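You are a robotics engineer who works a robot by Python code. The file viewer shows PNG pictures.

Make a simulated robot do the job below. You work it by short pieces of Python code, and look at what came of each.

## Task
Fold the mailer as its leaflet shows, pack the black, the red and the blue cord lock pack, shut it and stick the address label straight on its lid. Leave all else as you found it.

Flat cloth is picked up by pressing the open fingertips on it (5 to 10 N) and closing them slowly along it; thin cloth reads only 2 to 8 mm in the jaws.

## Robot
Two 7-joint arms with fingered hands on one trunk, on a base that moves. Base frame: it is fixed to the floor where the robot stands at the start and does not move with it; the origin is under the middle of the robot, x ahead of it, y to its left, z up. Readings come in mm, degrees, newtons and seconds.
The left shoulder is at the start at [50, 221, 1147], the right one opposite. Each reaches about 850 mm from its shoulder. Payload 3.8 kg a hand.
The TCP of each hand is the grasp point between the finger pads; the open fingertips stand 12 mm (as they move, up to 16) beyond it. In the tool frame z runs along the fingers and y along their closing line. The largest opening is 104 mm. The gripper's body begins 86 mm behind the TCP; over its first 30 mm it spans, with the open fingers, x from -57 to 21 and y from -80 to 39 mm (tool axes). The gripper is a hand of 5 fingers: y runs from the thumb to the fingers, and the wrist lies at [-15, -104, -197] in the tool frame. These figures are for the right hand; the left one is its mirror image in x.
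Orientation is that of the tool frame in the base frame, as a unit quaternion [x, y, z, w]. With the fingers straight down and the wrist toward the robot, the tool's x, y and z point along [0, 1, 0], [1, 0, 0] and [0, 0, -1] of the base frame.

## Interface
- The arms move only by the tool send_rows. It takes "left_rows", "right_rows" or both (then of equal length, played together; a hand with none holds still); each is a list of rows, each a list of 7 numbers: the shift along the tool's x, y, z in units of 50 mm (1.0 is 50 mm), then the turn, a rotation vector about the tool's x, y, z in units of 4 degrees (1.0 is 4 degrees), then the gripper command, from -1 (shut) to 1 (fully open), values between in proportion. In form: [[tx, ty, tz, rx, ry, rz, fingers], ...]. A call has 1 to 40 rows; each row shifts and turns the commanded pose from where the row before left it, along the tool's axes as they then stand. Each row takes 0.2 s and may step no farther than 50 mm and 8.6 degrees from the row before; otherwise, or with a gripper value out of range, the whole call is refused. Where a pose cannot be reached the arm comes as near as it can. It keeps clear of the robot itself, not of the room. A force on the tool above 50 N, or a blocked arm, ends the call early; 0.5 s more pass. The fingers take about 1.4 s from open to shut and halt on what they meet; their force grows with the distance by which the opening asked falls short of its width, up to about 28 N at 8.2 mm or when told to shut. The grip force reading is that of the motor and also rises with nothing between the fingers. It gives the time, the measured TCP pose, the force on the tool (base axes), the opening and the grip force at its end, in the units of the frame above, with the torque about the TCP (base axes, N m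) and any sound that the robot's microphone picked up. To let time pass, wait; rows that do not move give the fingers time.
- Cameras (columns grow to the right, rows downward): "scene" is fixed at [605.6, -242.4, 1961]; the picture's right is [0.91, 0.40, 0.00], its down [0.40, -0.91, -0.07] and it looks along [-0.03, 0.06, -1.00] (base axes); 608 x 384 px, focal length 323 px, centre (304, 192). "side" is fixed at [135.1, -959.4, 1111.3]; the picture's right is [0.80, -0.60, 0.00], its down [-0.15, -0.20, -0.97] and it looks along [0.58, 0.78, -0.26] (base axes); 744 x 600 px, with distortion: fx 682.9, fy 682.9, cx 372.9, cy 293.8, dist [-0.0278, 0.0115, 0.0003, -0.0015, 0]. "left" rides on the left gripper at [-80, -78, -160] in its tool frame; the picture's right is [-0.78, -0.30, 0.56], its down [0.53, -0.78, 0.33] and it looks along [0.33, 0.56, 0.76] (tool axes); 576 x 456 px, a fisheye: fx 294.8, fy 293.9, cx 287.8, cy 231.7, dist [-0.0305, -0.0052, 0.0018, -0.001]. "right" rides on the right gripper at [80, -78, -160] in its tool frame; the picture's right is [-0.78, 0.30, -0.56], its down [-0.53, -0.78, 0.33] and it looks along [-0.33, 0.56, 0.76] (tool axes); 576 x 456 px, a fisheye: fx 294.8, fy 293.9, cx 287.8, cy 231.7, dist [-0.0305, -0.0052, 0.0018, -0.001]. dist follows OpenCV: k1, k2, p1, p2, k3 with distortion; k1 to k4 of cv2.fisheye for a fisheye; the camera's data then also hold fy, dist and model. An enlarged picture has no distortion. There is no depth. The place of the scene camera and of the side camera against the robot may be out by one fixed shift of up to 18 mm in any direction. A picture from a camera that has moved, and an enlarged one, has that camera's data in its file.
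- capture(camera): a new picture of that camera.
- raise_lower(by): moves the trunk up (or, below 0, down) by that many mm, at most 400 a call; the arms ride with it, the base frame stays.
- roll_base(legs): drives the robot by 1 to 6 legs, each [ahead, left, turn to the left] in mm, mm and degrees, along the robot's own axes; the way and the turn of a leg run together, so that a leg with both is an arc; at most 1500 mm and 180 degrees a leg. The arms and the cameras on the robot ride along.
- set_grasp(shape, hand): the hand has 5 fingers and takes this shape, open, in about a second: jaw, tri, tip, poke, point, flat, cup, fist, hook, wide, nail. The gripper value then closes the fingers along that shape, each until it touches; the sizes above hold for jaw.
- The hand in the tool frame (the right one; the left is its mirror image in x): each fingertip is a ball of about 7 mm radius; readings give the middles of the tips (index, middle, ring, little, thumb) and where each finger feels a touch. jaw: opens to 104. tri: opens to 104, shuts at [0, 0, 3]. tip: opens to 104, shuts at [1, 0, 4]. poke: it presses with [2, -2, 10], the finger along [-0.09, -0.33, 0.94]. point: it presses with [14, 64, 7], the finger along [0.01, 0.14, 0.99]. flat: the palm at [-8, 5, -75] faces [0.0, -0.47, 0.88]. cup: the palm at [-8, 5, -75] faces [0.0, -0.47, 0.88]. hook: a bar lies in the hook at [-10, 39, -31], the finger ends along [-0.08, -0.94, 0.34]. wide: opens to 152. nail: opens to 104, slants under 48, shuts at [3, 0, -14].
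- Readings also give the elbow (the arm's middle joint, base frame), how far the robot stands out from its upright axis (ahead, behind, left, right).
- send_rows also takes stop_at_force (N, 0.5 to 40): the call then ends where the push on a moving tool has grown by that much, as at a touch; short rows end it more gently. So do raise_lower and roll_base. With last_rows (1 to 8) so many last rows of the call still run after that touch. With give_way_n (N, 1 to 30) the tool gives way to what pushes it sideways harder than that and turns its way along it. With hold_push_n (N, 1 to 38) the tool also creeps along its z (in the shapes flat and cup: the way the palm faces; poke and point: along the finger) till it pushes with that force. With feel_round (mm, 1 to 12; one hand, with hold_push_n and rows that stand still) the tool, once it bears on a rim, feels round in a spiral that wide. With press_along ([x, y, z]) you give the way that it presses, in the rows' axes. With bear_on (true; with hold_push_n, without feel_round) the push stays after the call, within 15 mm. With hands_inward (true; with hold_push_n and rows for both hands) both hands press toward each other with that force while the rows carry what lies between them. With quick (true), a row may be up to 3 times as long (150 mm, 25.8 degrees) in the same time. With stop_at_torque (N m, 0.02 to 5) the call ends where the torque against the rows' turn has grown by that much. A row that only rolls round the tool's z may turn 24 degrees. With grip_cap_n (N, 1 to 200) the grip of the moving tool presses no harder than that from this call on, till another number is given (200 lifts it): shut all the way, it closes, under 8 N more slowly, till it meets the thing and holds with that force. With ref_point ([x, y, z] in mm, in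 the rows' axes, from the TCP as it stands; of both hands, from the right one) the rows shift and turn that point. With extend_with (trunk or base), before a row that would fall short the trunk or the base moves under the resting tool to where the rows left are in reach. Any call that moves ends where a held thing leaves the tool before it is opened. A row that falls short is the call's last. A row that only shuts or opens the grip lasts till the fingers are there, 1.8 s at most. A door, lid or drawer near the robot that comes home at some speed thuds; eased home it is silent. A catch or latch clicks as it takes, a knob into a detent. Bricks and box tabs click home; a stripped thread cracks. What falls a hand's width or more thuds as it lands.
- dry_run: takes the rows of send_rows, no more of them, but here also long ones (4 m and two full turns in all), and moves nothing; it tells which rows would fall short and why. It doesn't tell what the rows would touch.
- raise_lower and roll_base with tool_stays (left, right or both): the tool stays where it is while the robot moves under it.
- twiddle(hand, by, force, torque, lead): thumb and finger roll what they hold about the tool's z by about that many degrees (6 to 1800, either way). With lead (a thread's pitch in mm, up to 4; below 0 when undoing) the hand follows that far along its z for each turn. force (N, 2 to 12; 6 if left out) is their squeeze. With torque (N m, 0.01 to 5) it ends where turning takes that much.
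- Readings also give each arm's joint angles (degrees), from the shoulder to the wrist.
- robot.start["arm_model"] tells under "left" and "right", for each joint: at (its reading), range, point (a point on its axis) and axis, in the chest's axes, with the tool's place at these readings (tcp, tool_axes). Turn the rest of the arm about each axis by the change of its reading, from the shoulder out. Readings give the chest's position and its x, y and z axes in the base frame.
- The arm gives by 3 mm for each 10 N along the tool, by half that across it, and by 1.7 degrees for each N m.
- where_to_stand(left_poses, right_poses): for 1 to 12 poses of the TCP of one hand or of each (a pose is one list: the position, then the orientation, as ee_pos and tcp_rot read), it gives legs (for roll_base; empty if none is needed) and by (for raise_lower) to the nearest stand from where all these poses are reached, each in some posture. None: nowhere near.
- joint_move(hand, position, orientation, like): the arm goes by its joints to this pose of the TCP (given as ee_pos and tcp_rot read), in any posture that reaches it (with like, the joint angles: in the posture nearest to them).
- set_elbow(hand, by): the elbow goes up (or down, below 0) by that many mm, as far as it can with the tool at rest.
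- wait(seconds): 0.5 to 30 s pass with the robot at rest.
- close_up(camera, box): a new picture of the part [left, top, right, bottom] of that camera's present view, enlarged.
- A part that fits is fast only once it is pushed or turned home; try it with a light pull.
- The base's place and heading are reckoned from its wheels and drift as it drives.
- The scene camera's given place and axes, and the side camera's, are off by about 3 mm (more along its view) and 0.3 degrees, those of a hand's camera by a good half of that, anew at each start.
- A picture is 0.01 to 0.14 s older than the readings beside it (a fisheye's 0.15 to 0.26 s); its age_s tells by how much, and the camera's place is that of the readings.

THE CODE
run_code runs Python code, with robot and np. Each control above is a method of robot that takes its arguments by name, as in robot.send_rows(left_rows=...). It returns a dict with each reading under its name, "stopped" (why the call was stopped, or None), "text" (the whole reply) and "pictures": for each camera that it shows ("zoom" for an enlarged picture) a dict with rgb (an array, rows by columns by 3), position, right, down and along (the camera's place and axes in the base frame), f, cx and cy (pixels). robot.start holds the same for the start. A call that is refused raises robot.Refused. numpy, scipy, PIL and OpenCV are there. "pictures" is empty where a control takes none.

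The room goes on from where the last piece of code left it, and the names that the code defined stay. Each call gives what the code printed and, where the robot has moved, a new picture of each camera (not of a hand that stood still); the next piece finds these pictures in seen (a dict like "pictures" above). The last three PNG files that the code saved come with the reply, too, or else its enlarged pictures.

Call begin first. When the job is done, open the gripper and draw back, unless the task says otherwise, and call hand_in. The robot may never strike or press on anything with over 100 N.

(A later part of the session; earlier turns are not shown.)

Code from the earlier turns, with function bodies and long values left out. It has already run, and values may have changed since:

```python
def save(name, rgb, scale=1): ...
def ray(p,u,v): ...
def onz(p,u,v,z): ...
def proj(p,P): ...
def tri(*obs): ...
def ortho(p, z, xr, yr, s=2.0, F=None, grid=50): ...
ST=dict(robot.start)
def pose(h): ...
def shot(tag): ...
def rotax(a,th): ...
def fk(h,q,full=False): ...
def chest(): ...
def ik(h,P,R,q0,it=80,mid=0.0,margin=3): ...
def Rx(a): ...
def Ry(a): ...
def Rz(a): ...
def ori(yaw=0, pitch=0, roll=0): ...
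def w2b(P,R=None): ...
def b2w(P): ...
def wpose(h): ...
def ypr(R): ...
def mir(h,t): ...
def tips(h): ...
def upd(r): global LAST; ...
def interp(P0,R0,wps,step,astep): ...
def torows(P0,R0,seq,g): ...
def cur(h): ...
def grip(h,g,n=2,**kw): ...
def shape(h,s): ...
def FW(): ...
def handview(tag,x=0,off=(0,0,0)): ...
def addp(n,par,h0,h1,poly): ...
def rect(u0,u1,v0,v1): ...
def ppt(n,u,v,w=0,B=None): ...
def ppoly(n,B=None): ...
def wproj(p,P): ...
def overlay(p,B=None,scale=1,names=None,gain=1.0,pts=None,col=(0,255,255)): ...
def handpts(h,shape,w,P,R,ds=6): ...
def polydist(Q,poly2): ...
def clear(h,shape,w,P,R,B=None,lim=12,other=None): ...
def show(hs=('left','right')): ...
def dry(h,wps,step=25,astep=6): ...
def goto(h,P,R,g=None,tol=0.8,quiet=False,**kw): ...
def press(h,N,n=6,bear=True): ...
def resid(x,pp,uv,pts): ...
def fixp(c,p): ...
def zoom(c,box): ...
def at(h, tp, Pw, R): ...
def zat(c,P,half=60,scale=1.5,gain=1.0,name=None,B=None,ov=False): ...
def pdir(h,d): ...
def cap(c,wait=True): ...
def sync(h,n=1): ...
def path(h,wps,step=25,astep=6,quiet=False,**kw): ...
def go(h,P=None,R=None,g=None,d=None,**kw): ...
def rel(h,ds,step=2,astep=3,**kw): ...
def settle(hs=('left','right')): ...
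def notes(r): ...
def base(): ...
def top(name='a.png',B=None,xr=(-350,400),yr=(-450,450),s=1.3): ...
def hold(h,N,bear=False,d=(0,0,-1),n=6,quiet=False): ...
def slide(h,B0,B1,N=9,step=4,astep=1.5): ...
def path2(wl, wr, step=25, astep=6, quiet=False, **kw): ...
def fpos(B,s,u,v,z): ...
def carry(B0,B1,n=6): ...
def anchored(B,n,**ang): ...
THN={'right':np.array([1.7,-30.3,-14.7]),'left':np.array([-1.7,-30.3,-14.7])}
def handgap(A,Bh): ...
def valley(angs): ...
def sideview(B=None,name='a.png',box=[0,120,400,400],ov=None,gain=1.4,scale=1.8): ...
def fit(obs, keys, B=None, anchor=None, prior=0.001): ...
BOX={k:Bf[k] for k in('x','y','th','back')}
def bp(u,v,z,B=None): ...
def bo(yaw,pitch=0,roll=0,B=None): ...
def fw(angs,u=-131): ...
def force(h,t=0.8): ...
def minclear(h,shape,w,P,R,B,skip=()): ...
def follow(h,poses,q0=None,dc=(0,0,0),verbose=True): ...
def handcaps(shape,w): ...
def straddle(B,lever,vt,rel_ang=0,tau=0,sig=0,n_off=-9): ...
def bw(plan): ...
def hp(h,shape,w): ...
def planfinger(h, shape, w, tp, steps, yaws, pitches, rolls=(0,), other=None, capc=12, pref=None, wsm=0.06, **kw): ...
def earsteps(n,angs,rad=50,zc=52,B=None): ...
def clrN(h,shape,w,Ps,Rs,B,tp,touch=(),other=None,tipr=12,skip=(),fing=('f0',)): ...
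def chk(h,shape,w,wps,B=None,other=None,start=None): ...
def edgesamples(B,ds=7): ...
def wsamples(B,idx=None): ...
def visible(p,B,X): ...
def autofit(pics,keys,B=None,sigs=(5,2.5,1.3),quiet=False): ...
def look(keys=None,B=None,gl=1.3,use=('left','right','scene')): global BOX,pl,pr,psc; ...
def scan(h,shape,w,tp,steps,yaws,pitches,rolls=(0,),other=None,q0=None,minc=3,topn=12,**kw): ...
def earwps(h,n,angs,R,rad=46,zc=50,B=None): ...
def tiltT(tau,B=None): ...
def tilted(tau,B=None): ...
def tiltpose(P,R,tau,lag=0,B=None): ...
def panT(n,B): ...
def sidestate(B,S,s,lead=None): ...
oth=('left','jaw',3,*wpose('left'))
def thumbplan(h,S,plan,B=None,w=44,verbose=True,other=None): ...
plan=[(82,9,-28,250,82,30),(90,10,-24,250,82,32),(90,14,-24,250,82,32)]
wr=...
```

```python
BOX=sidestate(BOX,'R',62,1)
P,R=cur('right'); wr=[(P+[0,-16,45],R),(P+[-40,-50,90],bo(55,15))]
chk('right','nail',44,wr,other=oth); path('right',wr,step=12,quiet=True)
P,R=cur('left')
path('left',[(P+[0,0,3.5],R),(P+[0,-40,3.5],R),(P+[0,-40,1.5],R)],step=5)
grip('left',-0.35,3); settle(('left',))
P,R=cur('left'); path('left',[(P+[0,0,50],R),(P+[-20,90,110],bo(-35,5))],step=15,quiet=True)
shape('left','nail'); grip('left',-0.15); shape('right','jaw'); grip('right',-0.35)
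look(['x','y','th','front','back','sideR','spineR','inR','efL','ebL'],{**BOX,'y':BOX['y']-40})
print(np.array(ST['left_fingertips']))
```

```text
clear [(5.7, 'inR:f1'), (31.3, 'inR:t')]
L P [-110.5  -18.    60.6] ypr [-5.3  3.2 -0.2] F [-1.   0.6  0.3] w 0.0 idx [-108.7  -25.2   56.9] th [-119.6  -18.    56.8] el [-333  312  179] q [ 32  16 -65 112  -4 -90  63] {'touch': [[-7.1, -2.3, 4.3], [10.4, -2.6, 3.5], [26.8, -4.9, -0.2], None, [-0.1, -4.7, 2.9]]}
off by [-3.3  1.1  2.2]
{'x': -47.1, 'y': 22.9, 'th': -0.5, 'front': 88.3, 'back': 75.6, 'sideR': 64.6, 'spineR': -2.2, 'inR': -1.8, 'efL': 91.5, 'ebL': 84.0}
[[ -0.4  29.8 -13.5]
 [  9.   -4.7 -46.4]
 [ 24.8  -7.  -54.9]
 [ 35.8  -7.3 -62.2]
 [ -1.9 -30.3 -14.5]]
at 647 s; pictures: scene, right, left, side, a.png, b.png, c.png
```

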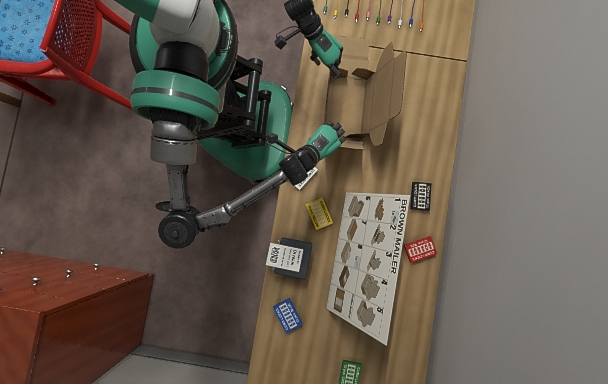

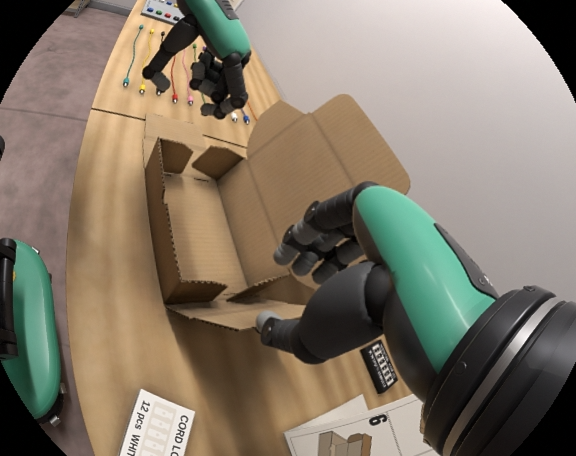

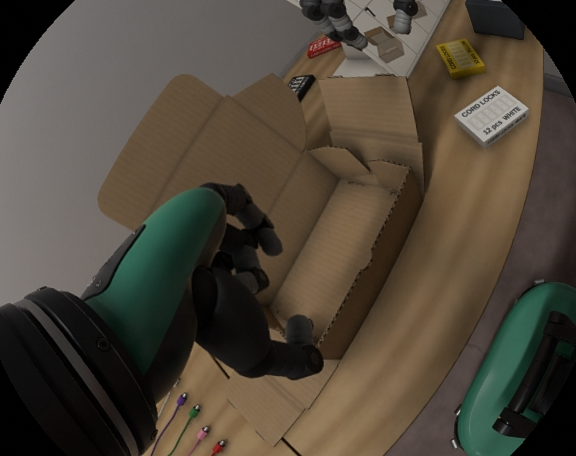

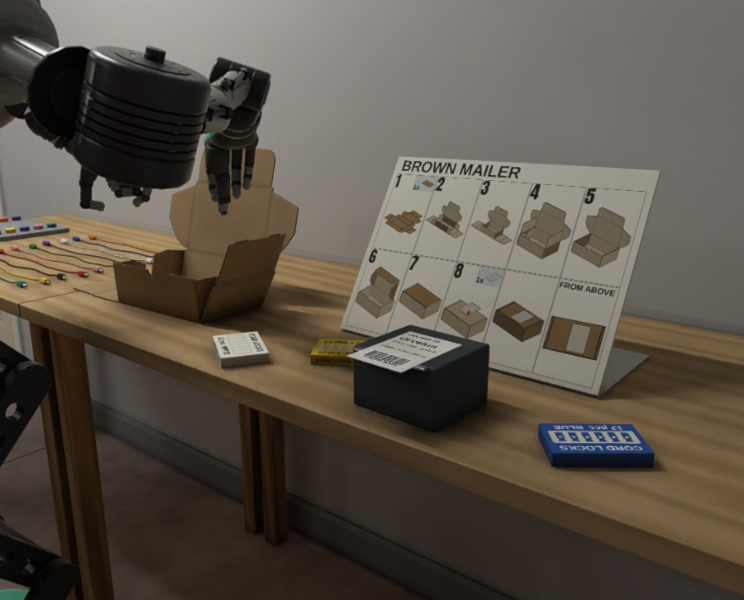

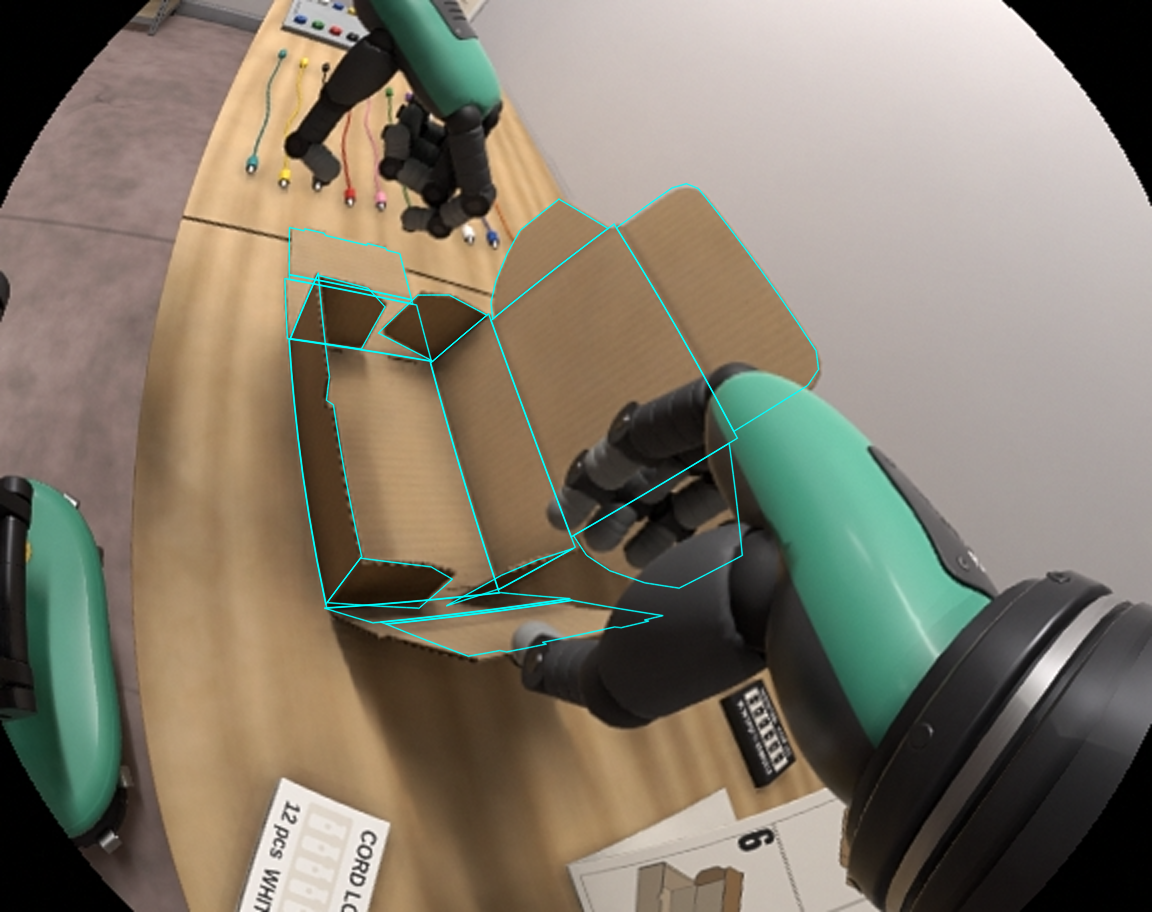

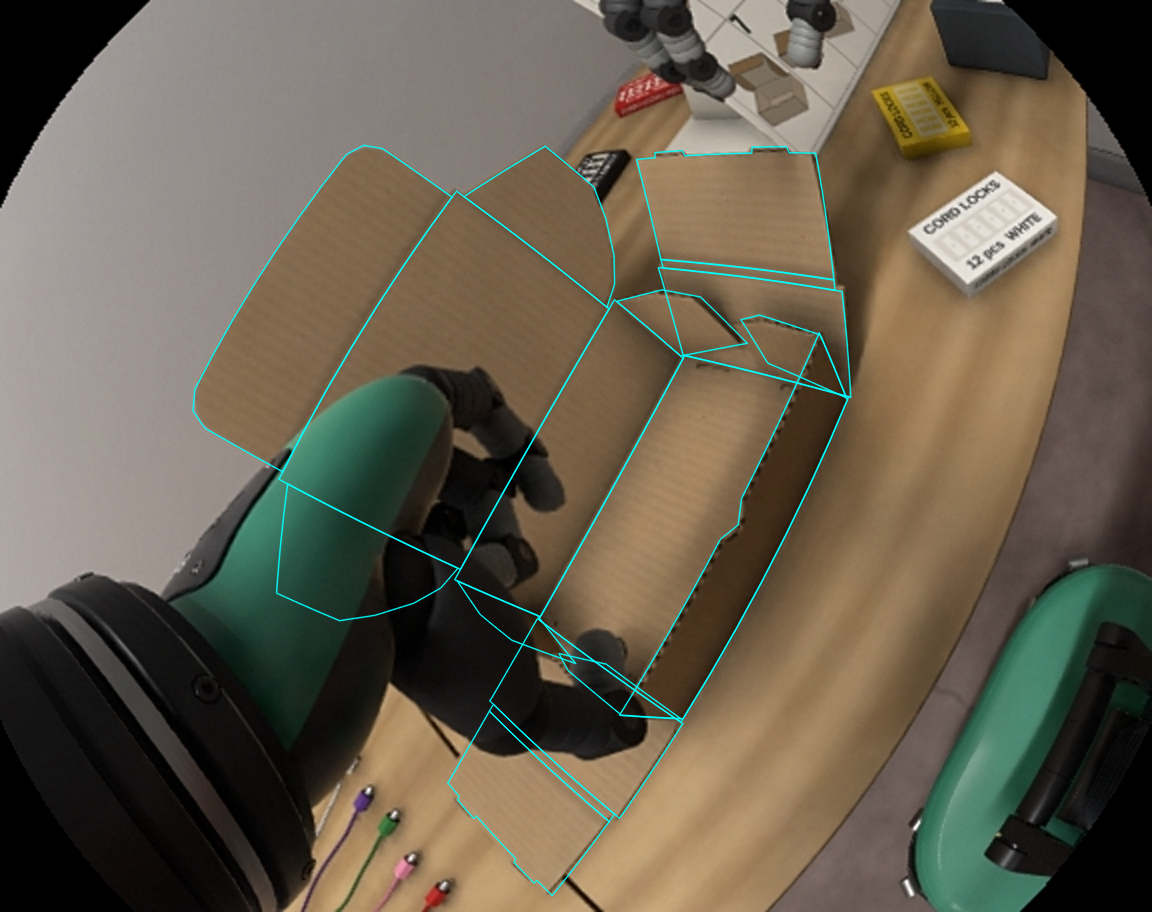

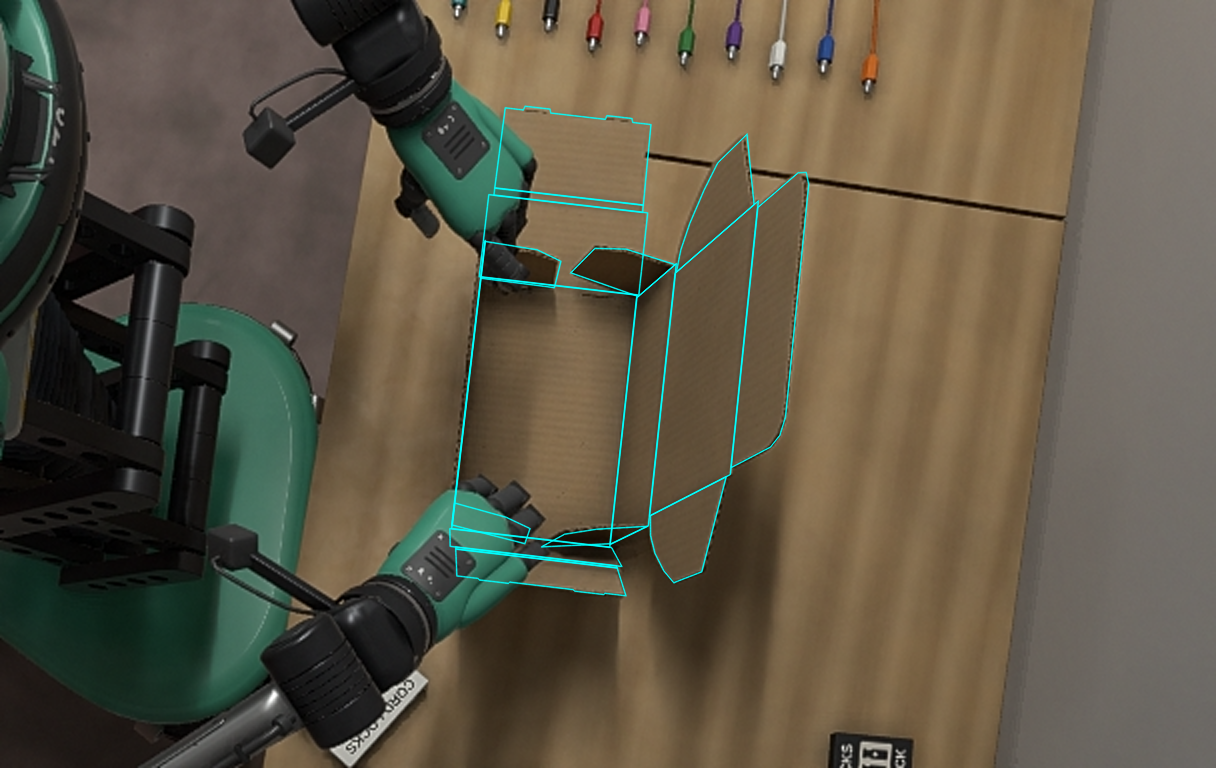

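```python
BOX=sidestate(BOX,'R',62.5,0); THN['left']=np.array([-1.7,-30.3,-14.6])
Pp=ppt('front',-68.7-59,32,2.5); Rp=bo(3,2)
Bt={**BOX,'tilt':25}; Rl=bo(-60,18); Pl=at('left',THN['left'],ppt('inL',-45,261,-13,Bt),Rl)
wl=[(Pl+[-5,35,50],Rl)]
chk('left','nail',44,wl,Bt); path('left',wl,quiet=True)
wp=[(Pp+[-10,-30,130],bo(20,5)),(Pp+[0,0,60],Rp),(Pp,Rp)]; follow('right',wp+[tiltpose(Pp,Rp,26,5)])
if chk('right','jaw',34,wp,other=('left','nail',44,*cur('left')))>8:
    path('right',wp,step=15,quiet=True); settle(('right',)); print(tips('right').round(1))
    grip('right',-1,3,grip_cap_n=12); show('right')
    look(['x','y','th','front'])
    B0=dict(BOX); Pp,Rp=cur('right')
    path('right',[tiltpose(Pp,Rp,t,t*0.2,B0) for t in (3,6,9,12,15,18,21,24,26)],step=8,astep=3)
    look(['x','y','th','tilt','roll','front','back'],{**BOX,'tilt':25})
```

```text
clear [(22.3, 'front:f0')]
[ 42  31 -54 135  21 -95  49] 0.0 0.0 el [-308. -313.  229.]
[ 41  22 -65 122   7 -99  66] 0.0 0.0 el [-304. -266.  208.]
[ 36  23 -69 117   2 -91  68] 0.0 0.0 el [-324. -273.  197.]
[ 56  19 -64 101  39 -97  63] 0.0 0.0 el [-249. -254.  262.]
clear [(48.0, 'inR:t'), (36.5, 'front:t'), (11.4, 'front:t')]
[[ -92.3   62.1   59.8]
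 [ -92.8   44.4   59.1]
 [ -90.9   29.2   64.4]
 [ -89.2   14.    74.9]
 [-142.2   54.5   59.9]]
R P [-117.    55.4   62.9] ypr [2.4 1.9 0.2] F [-0.3  0.7 -0.9] w 0.0 idx [-110.8   62.    58.5] th [-124.3   56.1   59.7] el [-354 -260  175] q [ 28  20 -62 117  -3 -91  61] {'touch': [[6.2, 1.4, 3.2], [-10.4, -1.2, 3.8], [-26.4, -2.7, 1.4], None, [0.8, -2.8, 2.9]]}
{'x': -50.9, 'y': 17.8, 'th': -4.2, 'front': 85.6}
R P [-75.1  55.5 116. ] ypr [  2.3 -18.4   2.6] F [-0.4  0.2 -0.3] w 0.0 idx [-70.2  61.5 110.3] th [-83.   56.2 115.5] el [-284 -225  215] q [  44   13  -50  102   26 -102   53] {'touch': [[4.9, 0.6, 3.6], [-11.0, -1.0, 4.0], None, None, [0.5, -3.1, 3.4]]}
{'x': -48.3, 'y': 18.6, 'th': -6.9, 'tilt': 24.6, 'roll': -0.1, 'front': 86.4, 'back': 75.3}
at 660 s; pictures: scene, right, left, side, a.png, b.png, c.png
```

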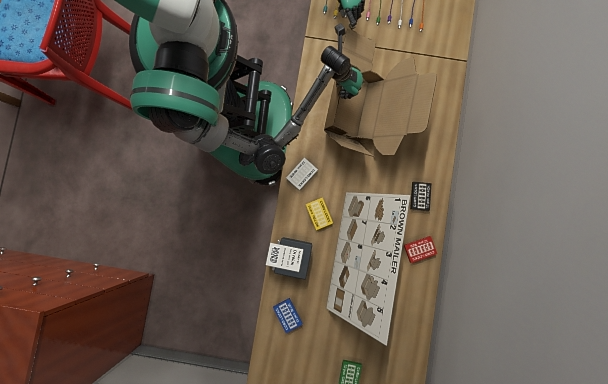

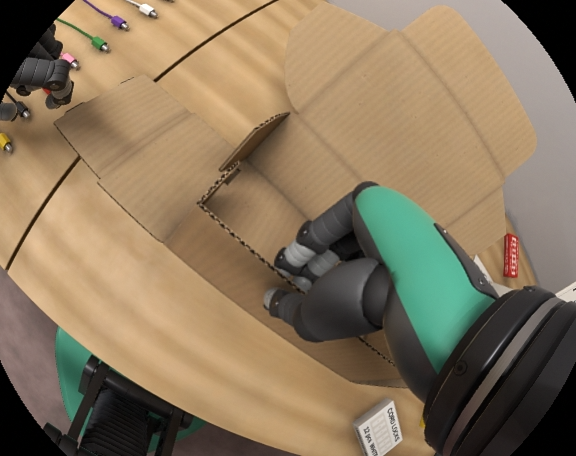

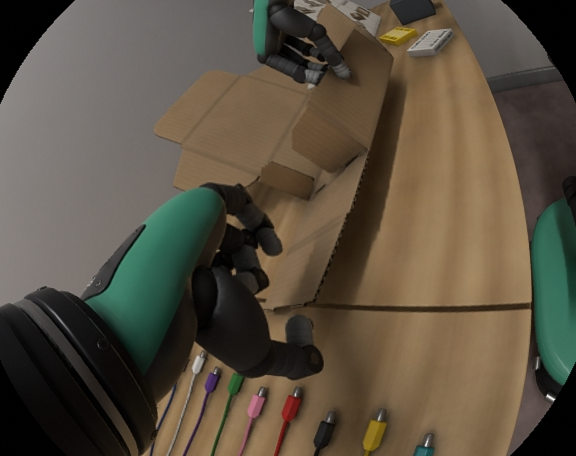

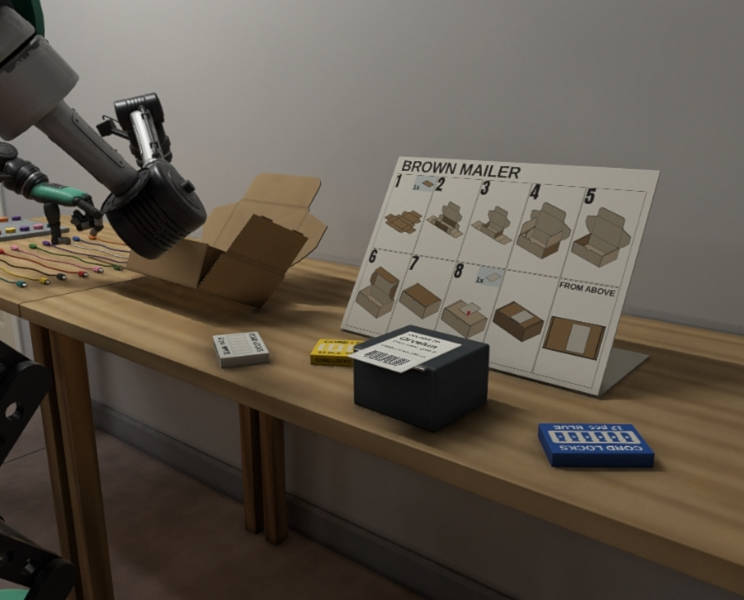

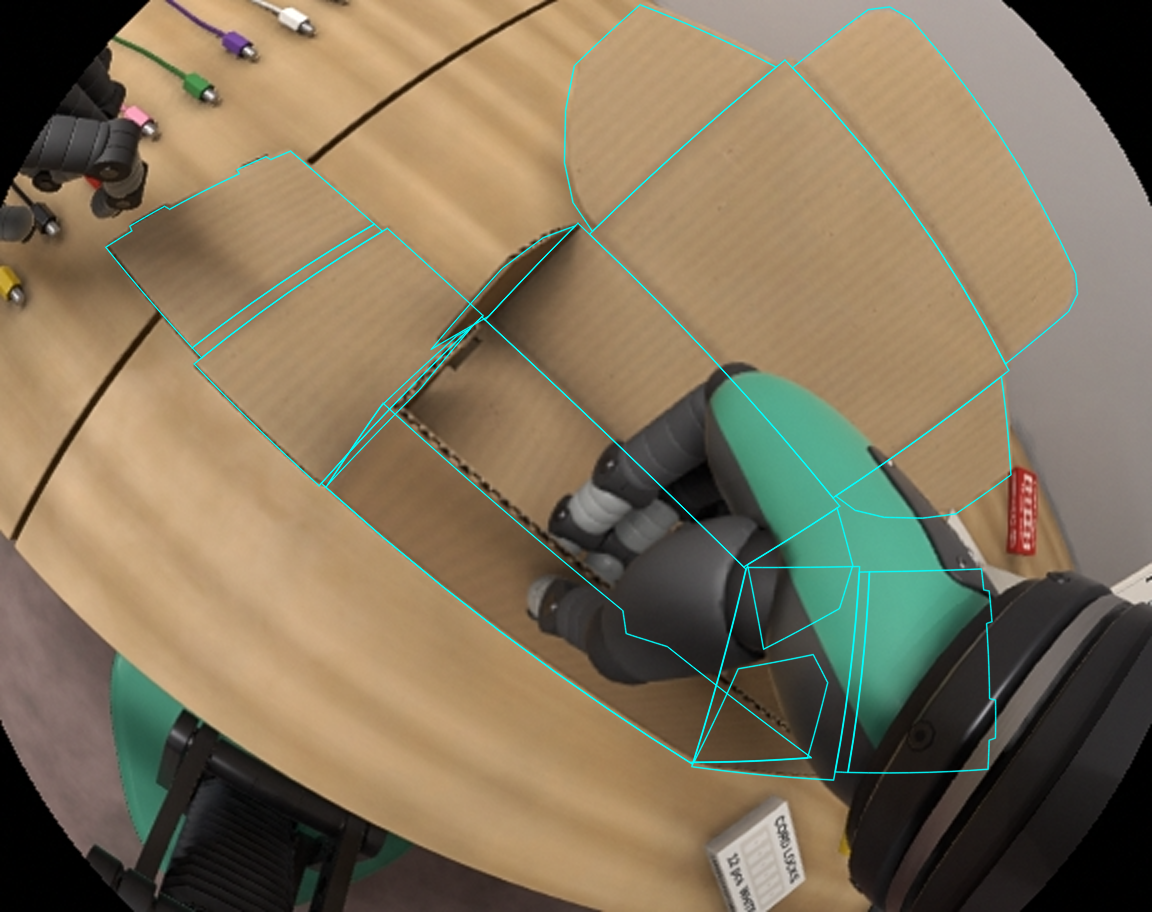

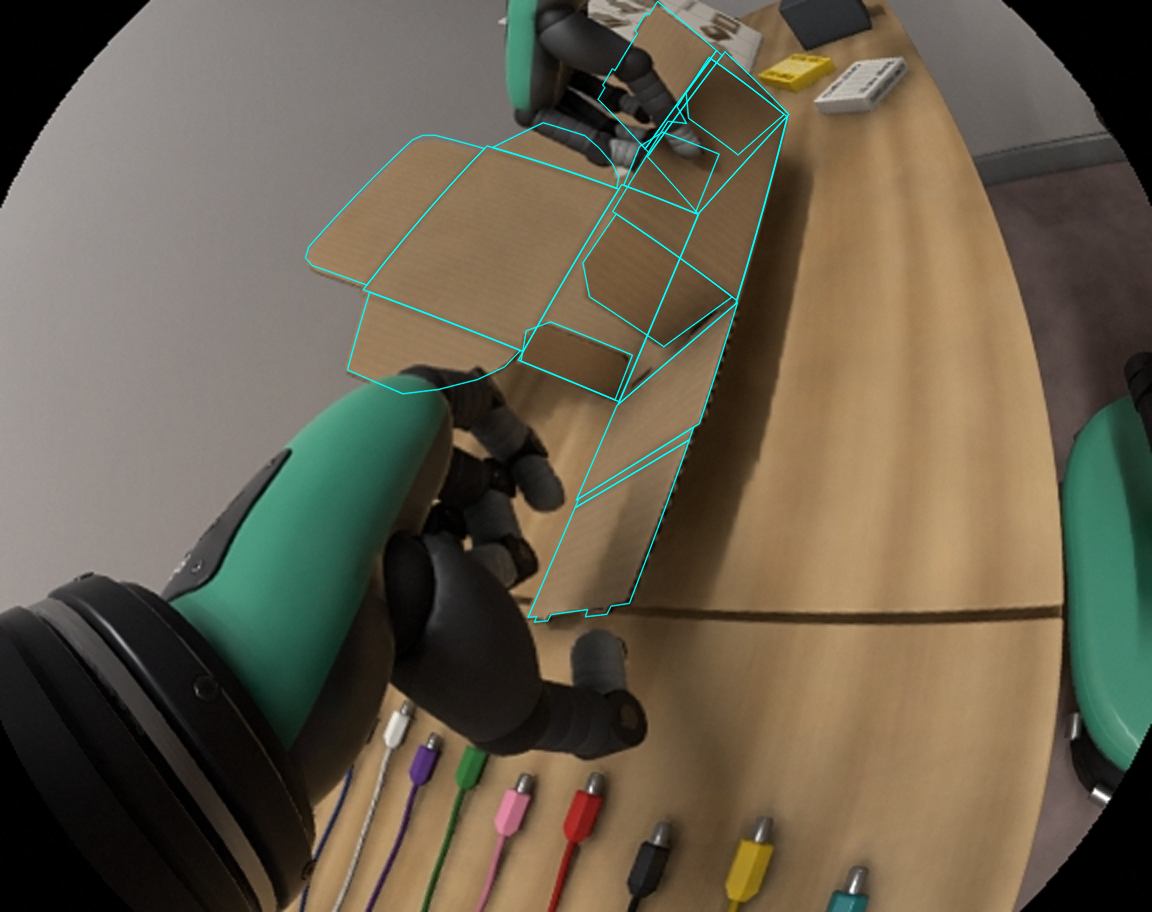

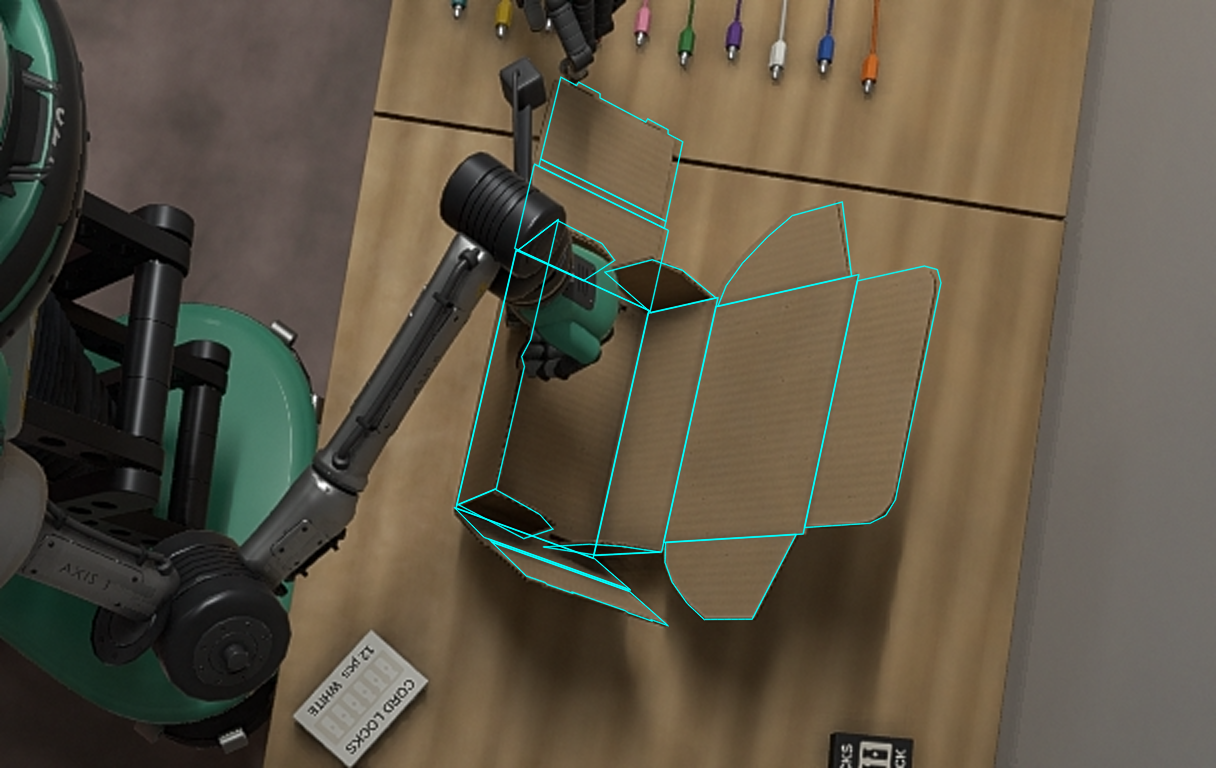

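```python
BOX['roll']=0
Rl=bo(-58,18); oth=('right','jaw',3,*wpose('right'))
wl=[(at('left',THN['left'],ppt('inL',-45,v,w),Rl),Rl) for v,w in((295,5),(290,-13.5),(261,-14))]
for x in wl: print(x[0].round(),clear('left','nail',44,*x,lim=25,other=oth))
path('left',wl,step=8)
Rt,tt=panT('inL',BOX); print(((tips('left')-tt)@Rt).round(1))
look(['x','y','th','tilt'])
```

```text
[-29. 286.  49.] {'inL': ('t', 15)}
[-37. 282.  33.] {'inL': ('f0', 6), 'table': ('t', 24)}
[-41. 253.  32.] {'sideL': ('f0', 20), 'spineL': ('f0', 15), 'inL': ('t', 3), 'table': ('t', 23)}
L P [-42.4 254.6  33.9] ypr [-64.9  18.   -0.1] F [ 0.4 -1.3  0.5] w 44.3 idx [-32.4 232.6  55.9] th [-58.2 284.   38.3] el [-401  498  278] q [ 23  59 -37  92 112 -45 -72] 
[[-26.  214.4  16. ]
 [-48.  255.8  28.6]
 [-41.2 268.3  39.8]
 [-36.8 276.3  49.3]
 [-47.5 262.3 -13.2]]
{'x': -48.5, 'y': 17.8, 'th': -6.6, 'tilt': 24.3}
at 664 s; pictures: scene, left, side, a.png, b.png, c.png
```

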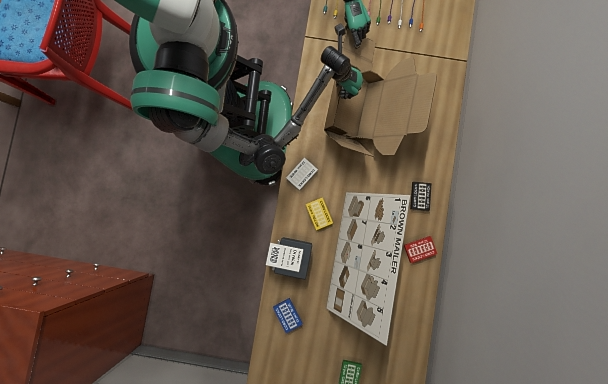

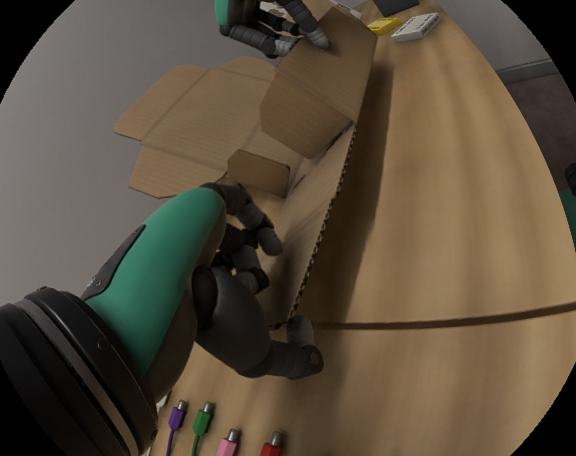

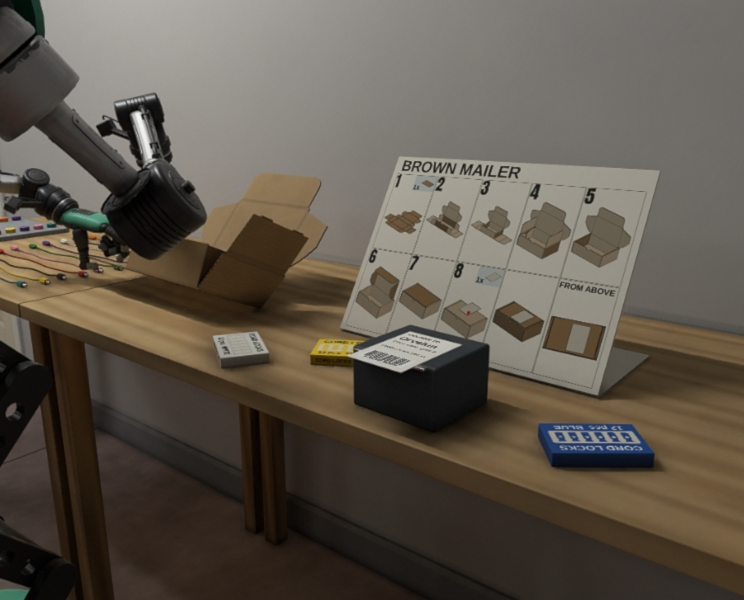

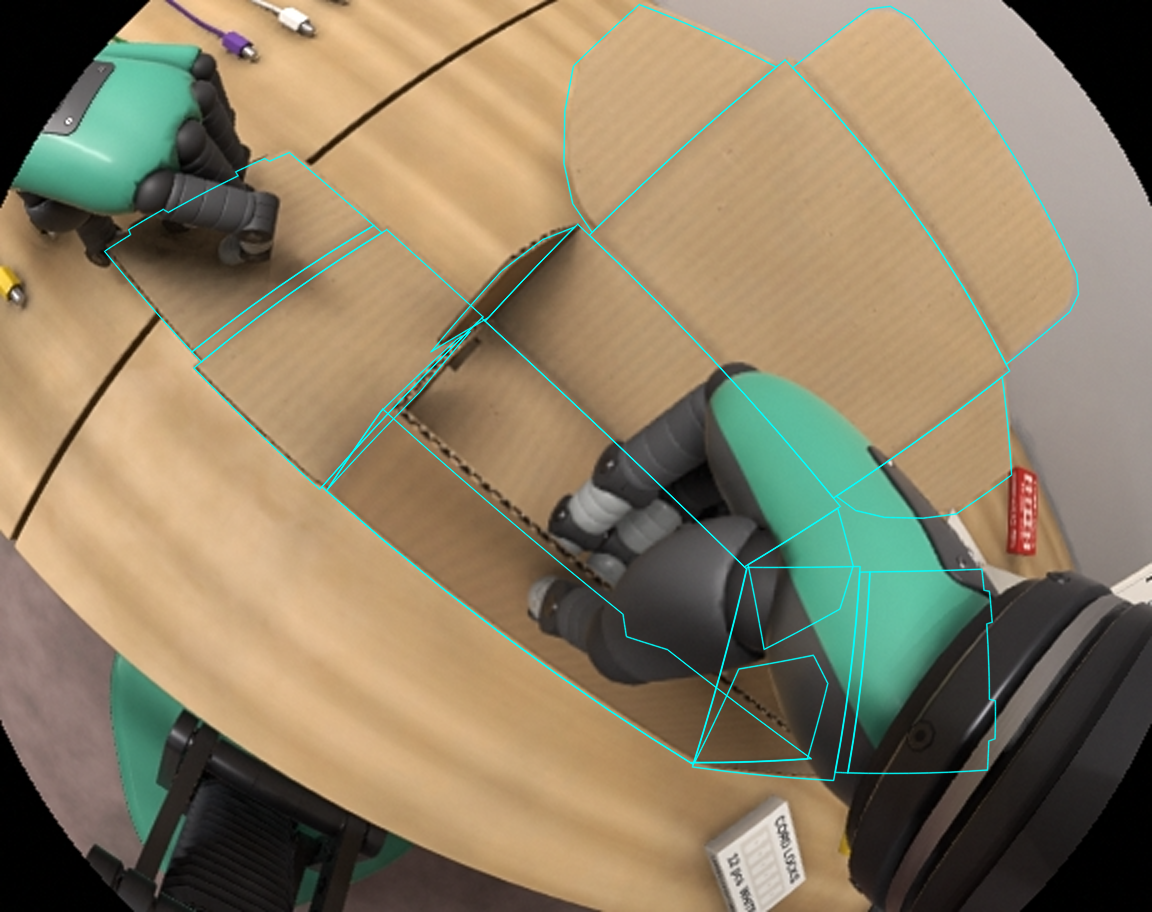

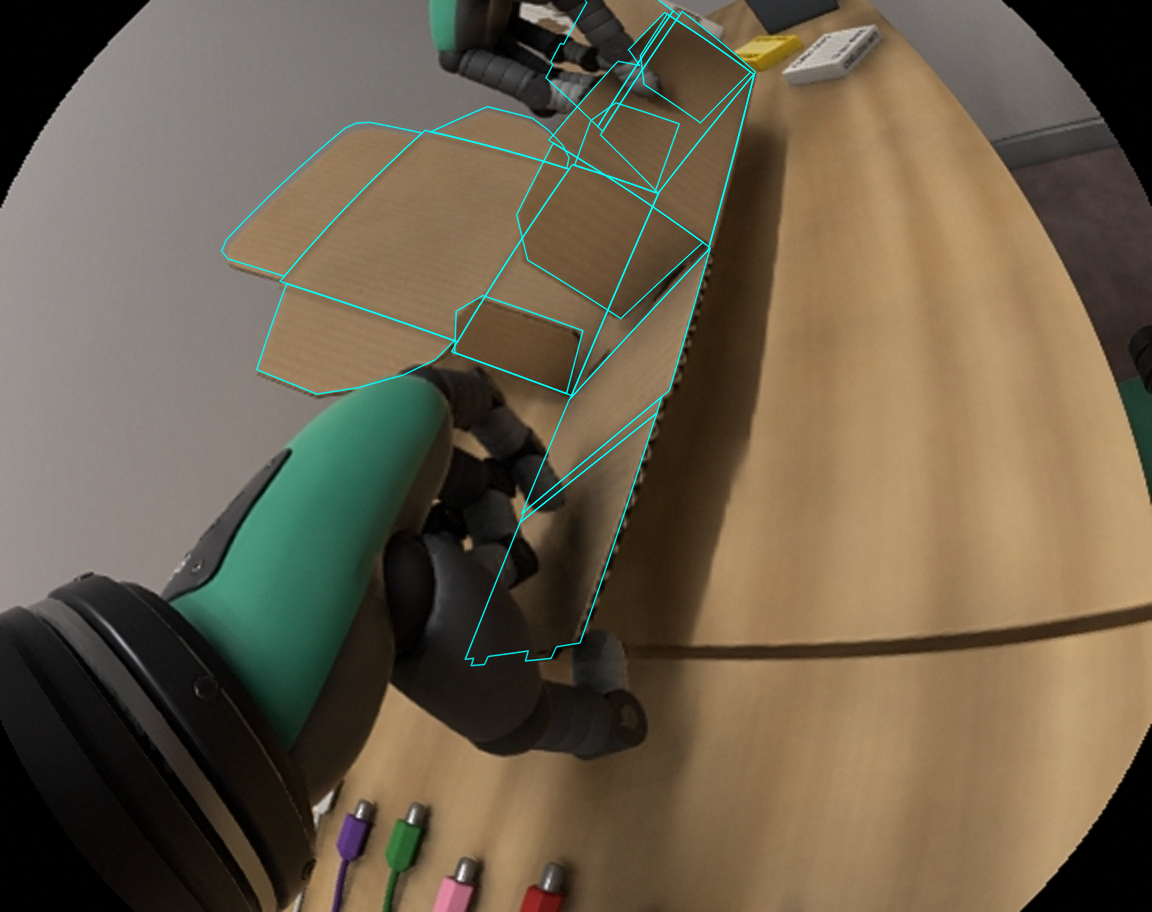

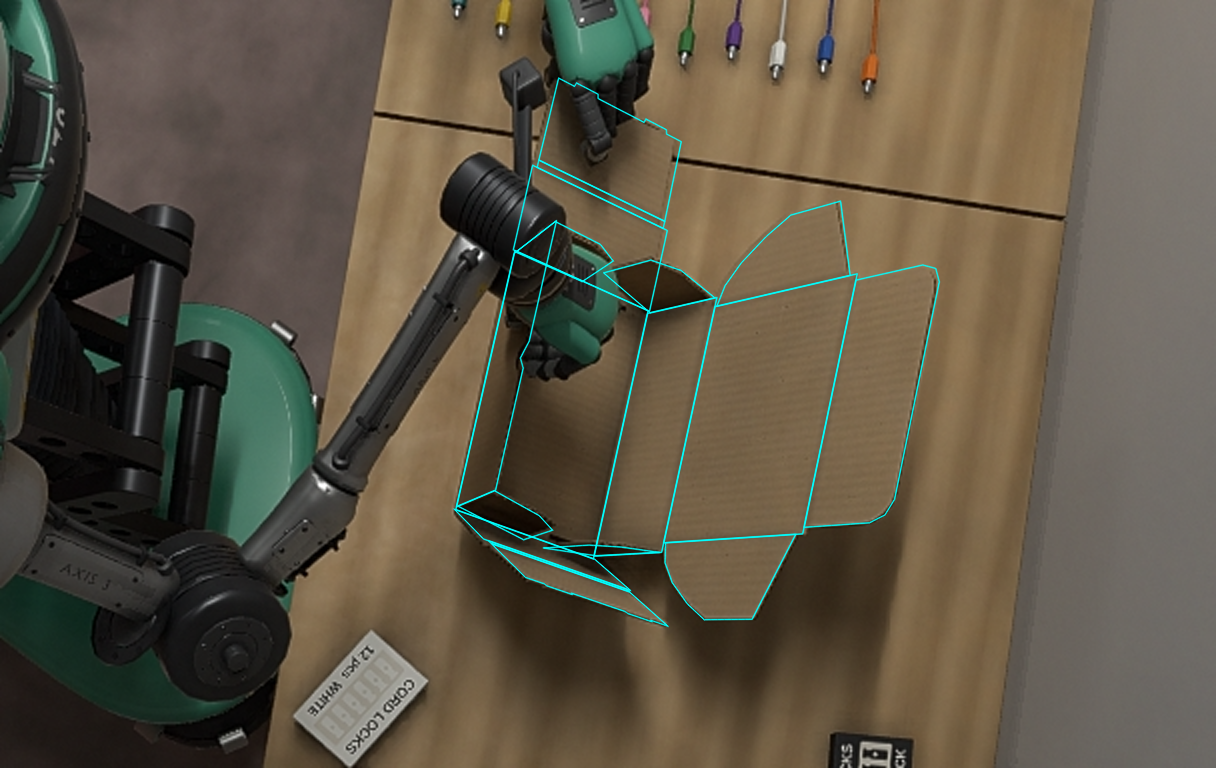

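```python
Bt=dict(BOX); Be={**B0,'x':-52,'y':14.5,'th':-6.7}
wl=[];wr=[]
for t,s,u,v,pt in [(22,1.5,-44,259,18),(18,4,-43,258,19),(13,8,-42,257,20),(8,12,-41,256,21),(4,16,-40,255,22),(0,20,-40,254,22)]:
    f=t/26; B={**Be,**{k:Be[k]+(Bt[k]-Be[k])*f for k in('x','y','th')},'tilt':t*24.4/26}; B=sidestate(B,'L',s)
    R=bo(-60,pt,0,Be); P=at('left',THN['left'],ppt('inL',u,v,-9.3,B),R)
    wr.append(tiltpose(Pp,Rp,t,t*0.2,B0)); wl.append((P,R))
wr[-1]=(wr[-1][0]+[0,0,-1.5],wr[-1][1])
path2(wl,wr,step=5,astep=2)
look(['x','y','th','tilt','roll','front','back','sideL','spineL','inL'],B)
```

```text
L P [-50.4 232.6  55. ] ypr [-66.4  21.7   0.2] F [ 0.9 -0.1 -0.2] w 44.4 idx [-41.8 211.6  78.6] th [-64.7 262.5  57.3] el [-406  502  281] q [ 20  59 -35  97 114 -44 -73] {'touch': [None, None, None, None, [-3.7, -24.4, -18.9]]}
R P [-116.2   55.8   62.7] ypr [2.6 1.8 0.4] F [-0.4 -0.5  2.9] w 0.0 idx [-109.5   61.7   59. ] th [-123.7   55.2   59.4] el [-338 -268  187] q [ 32  22 -65 117   0 -91  65] {'touch': [[6.6, 1.5, 3.9], [-10.8, -1.8, 2.7], None, None, [-1.1, -3.0, 3.6]]}
{'x': -52.2, 'y': 12.7, 'th': -7.4, 'tilt': -0.7, 'roll': -0.1, 'front': 87.0, 'back': 74.1, 'sideL': 20.0, 'spineL': 7.1, 'inL': 7.0}
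at 668 s; pictures: scene, right, left, side, a.png, b.png, c.png
```

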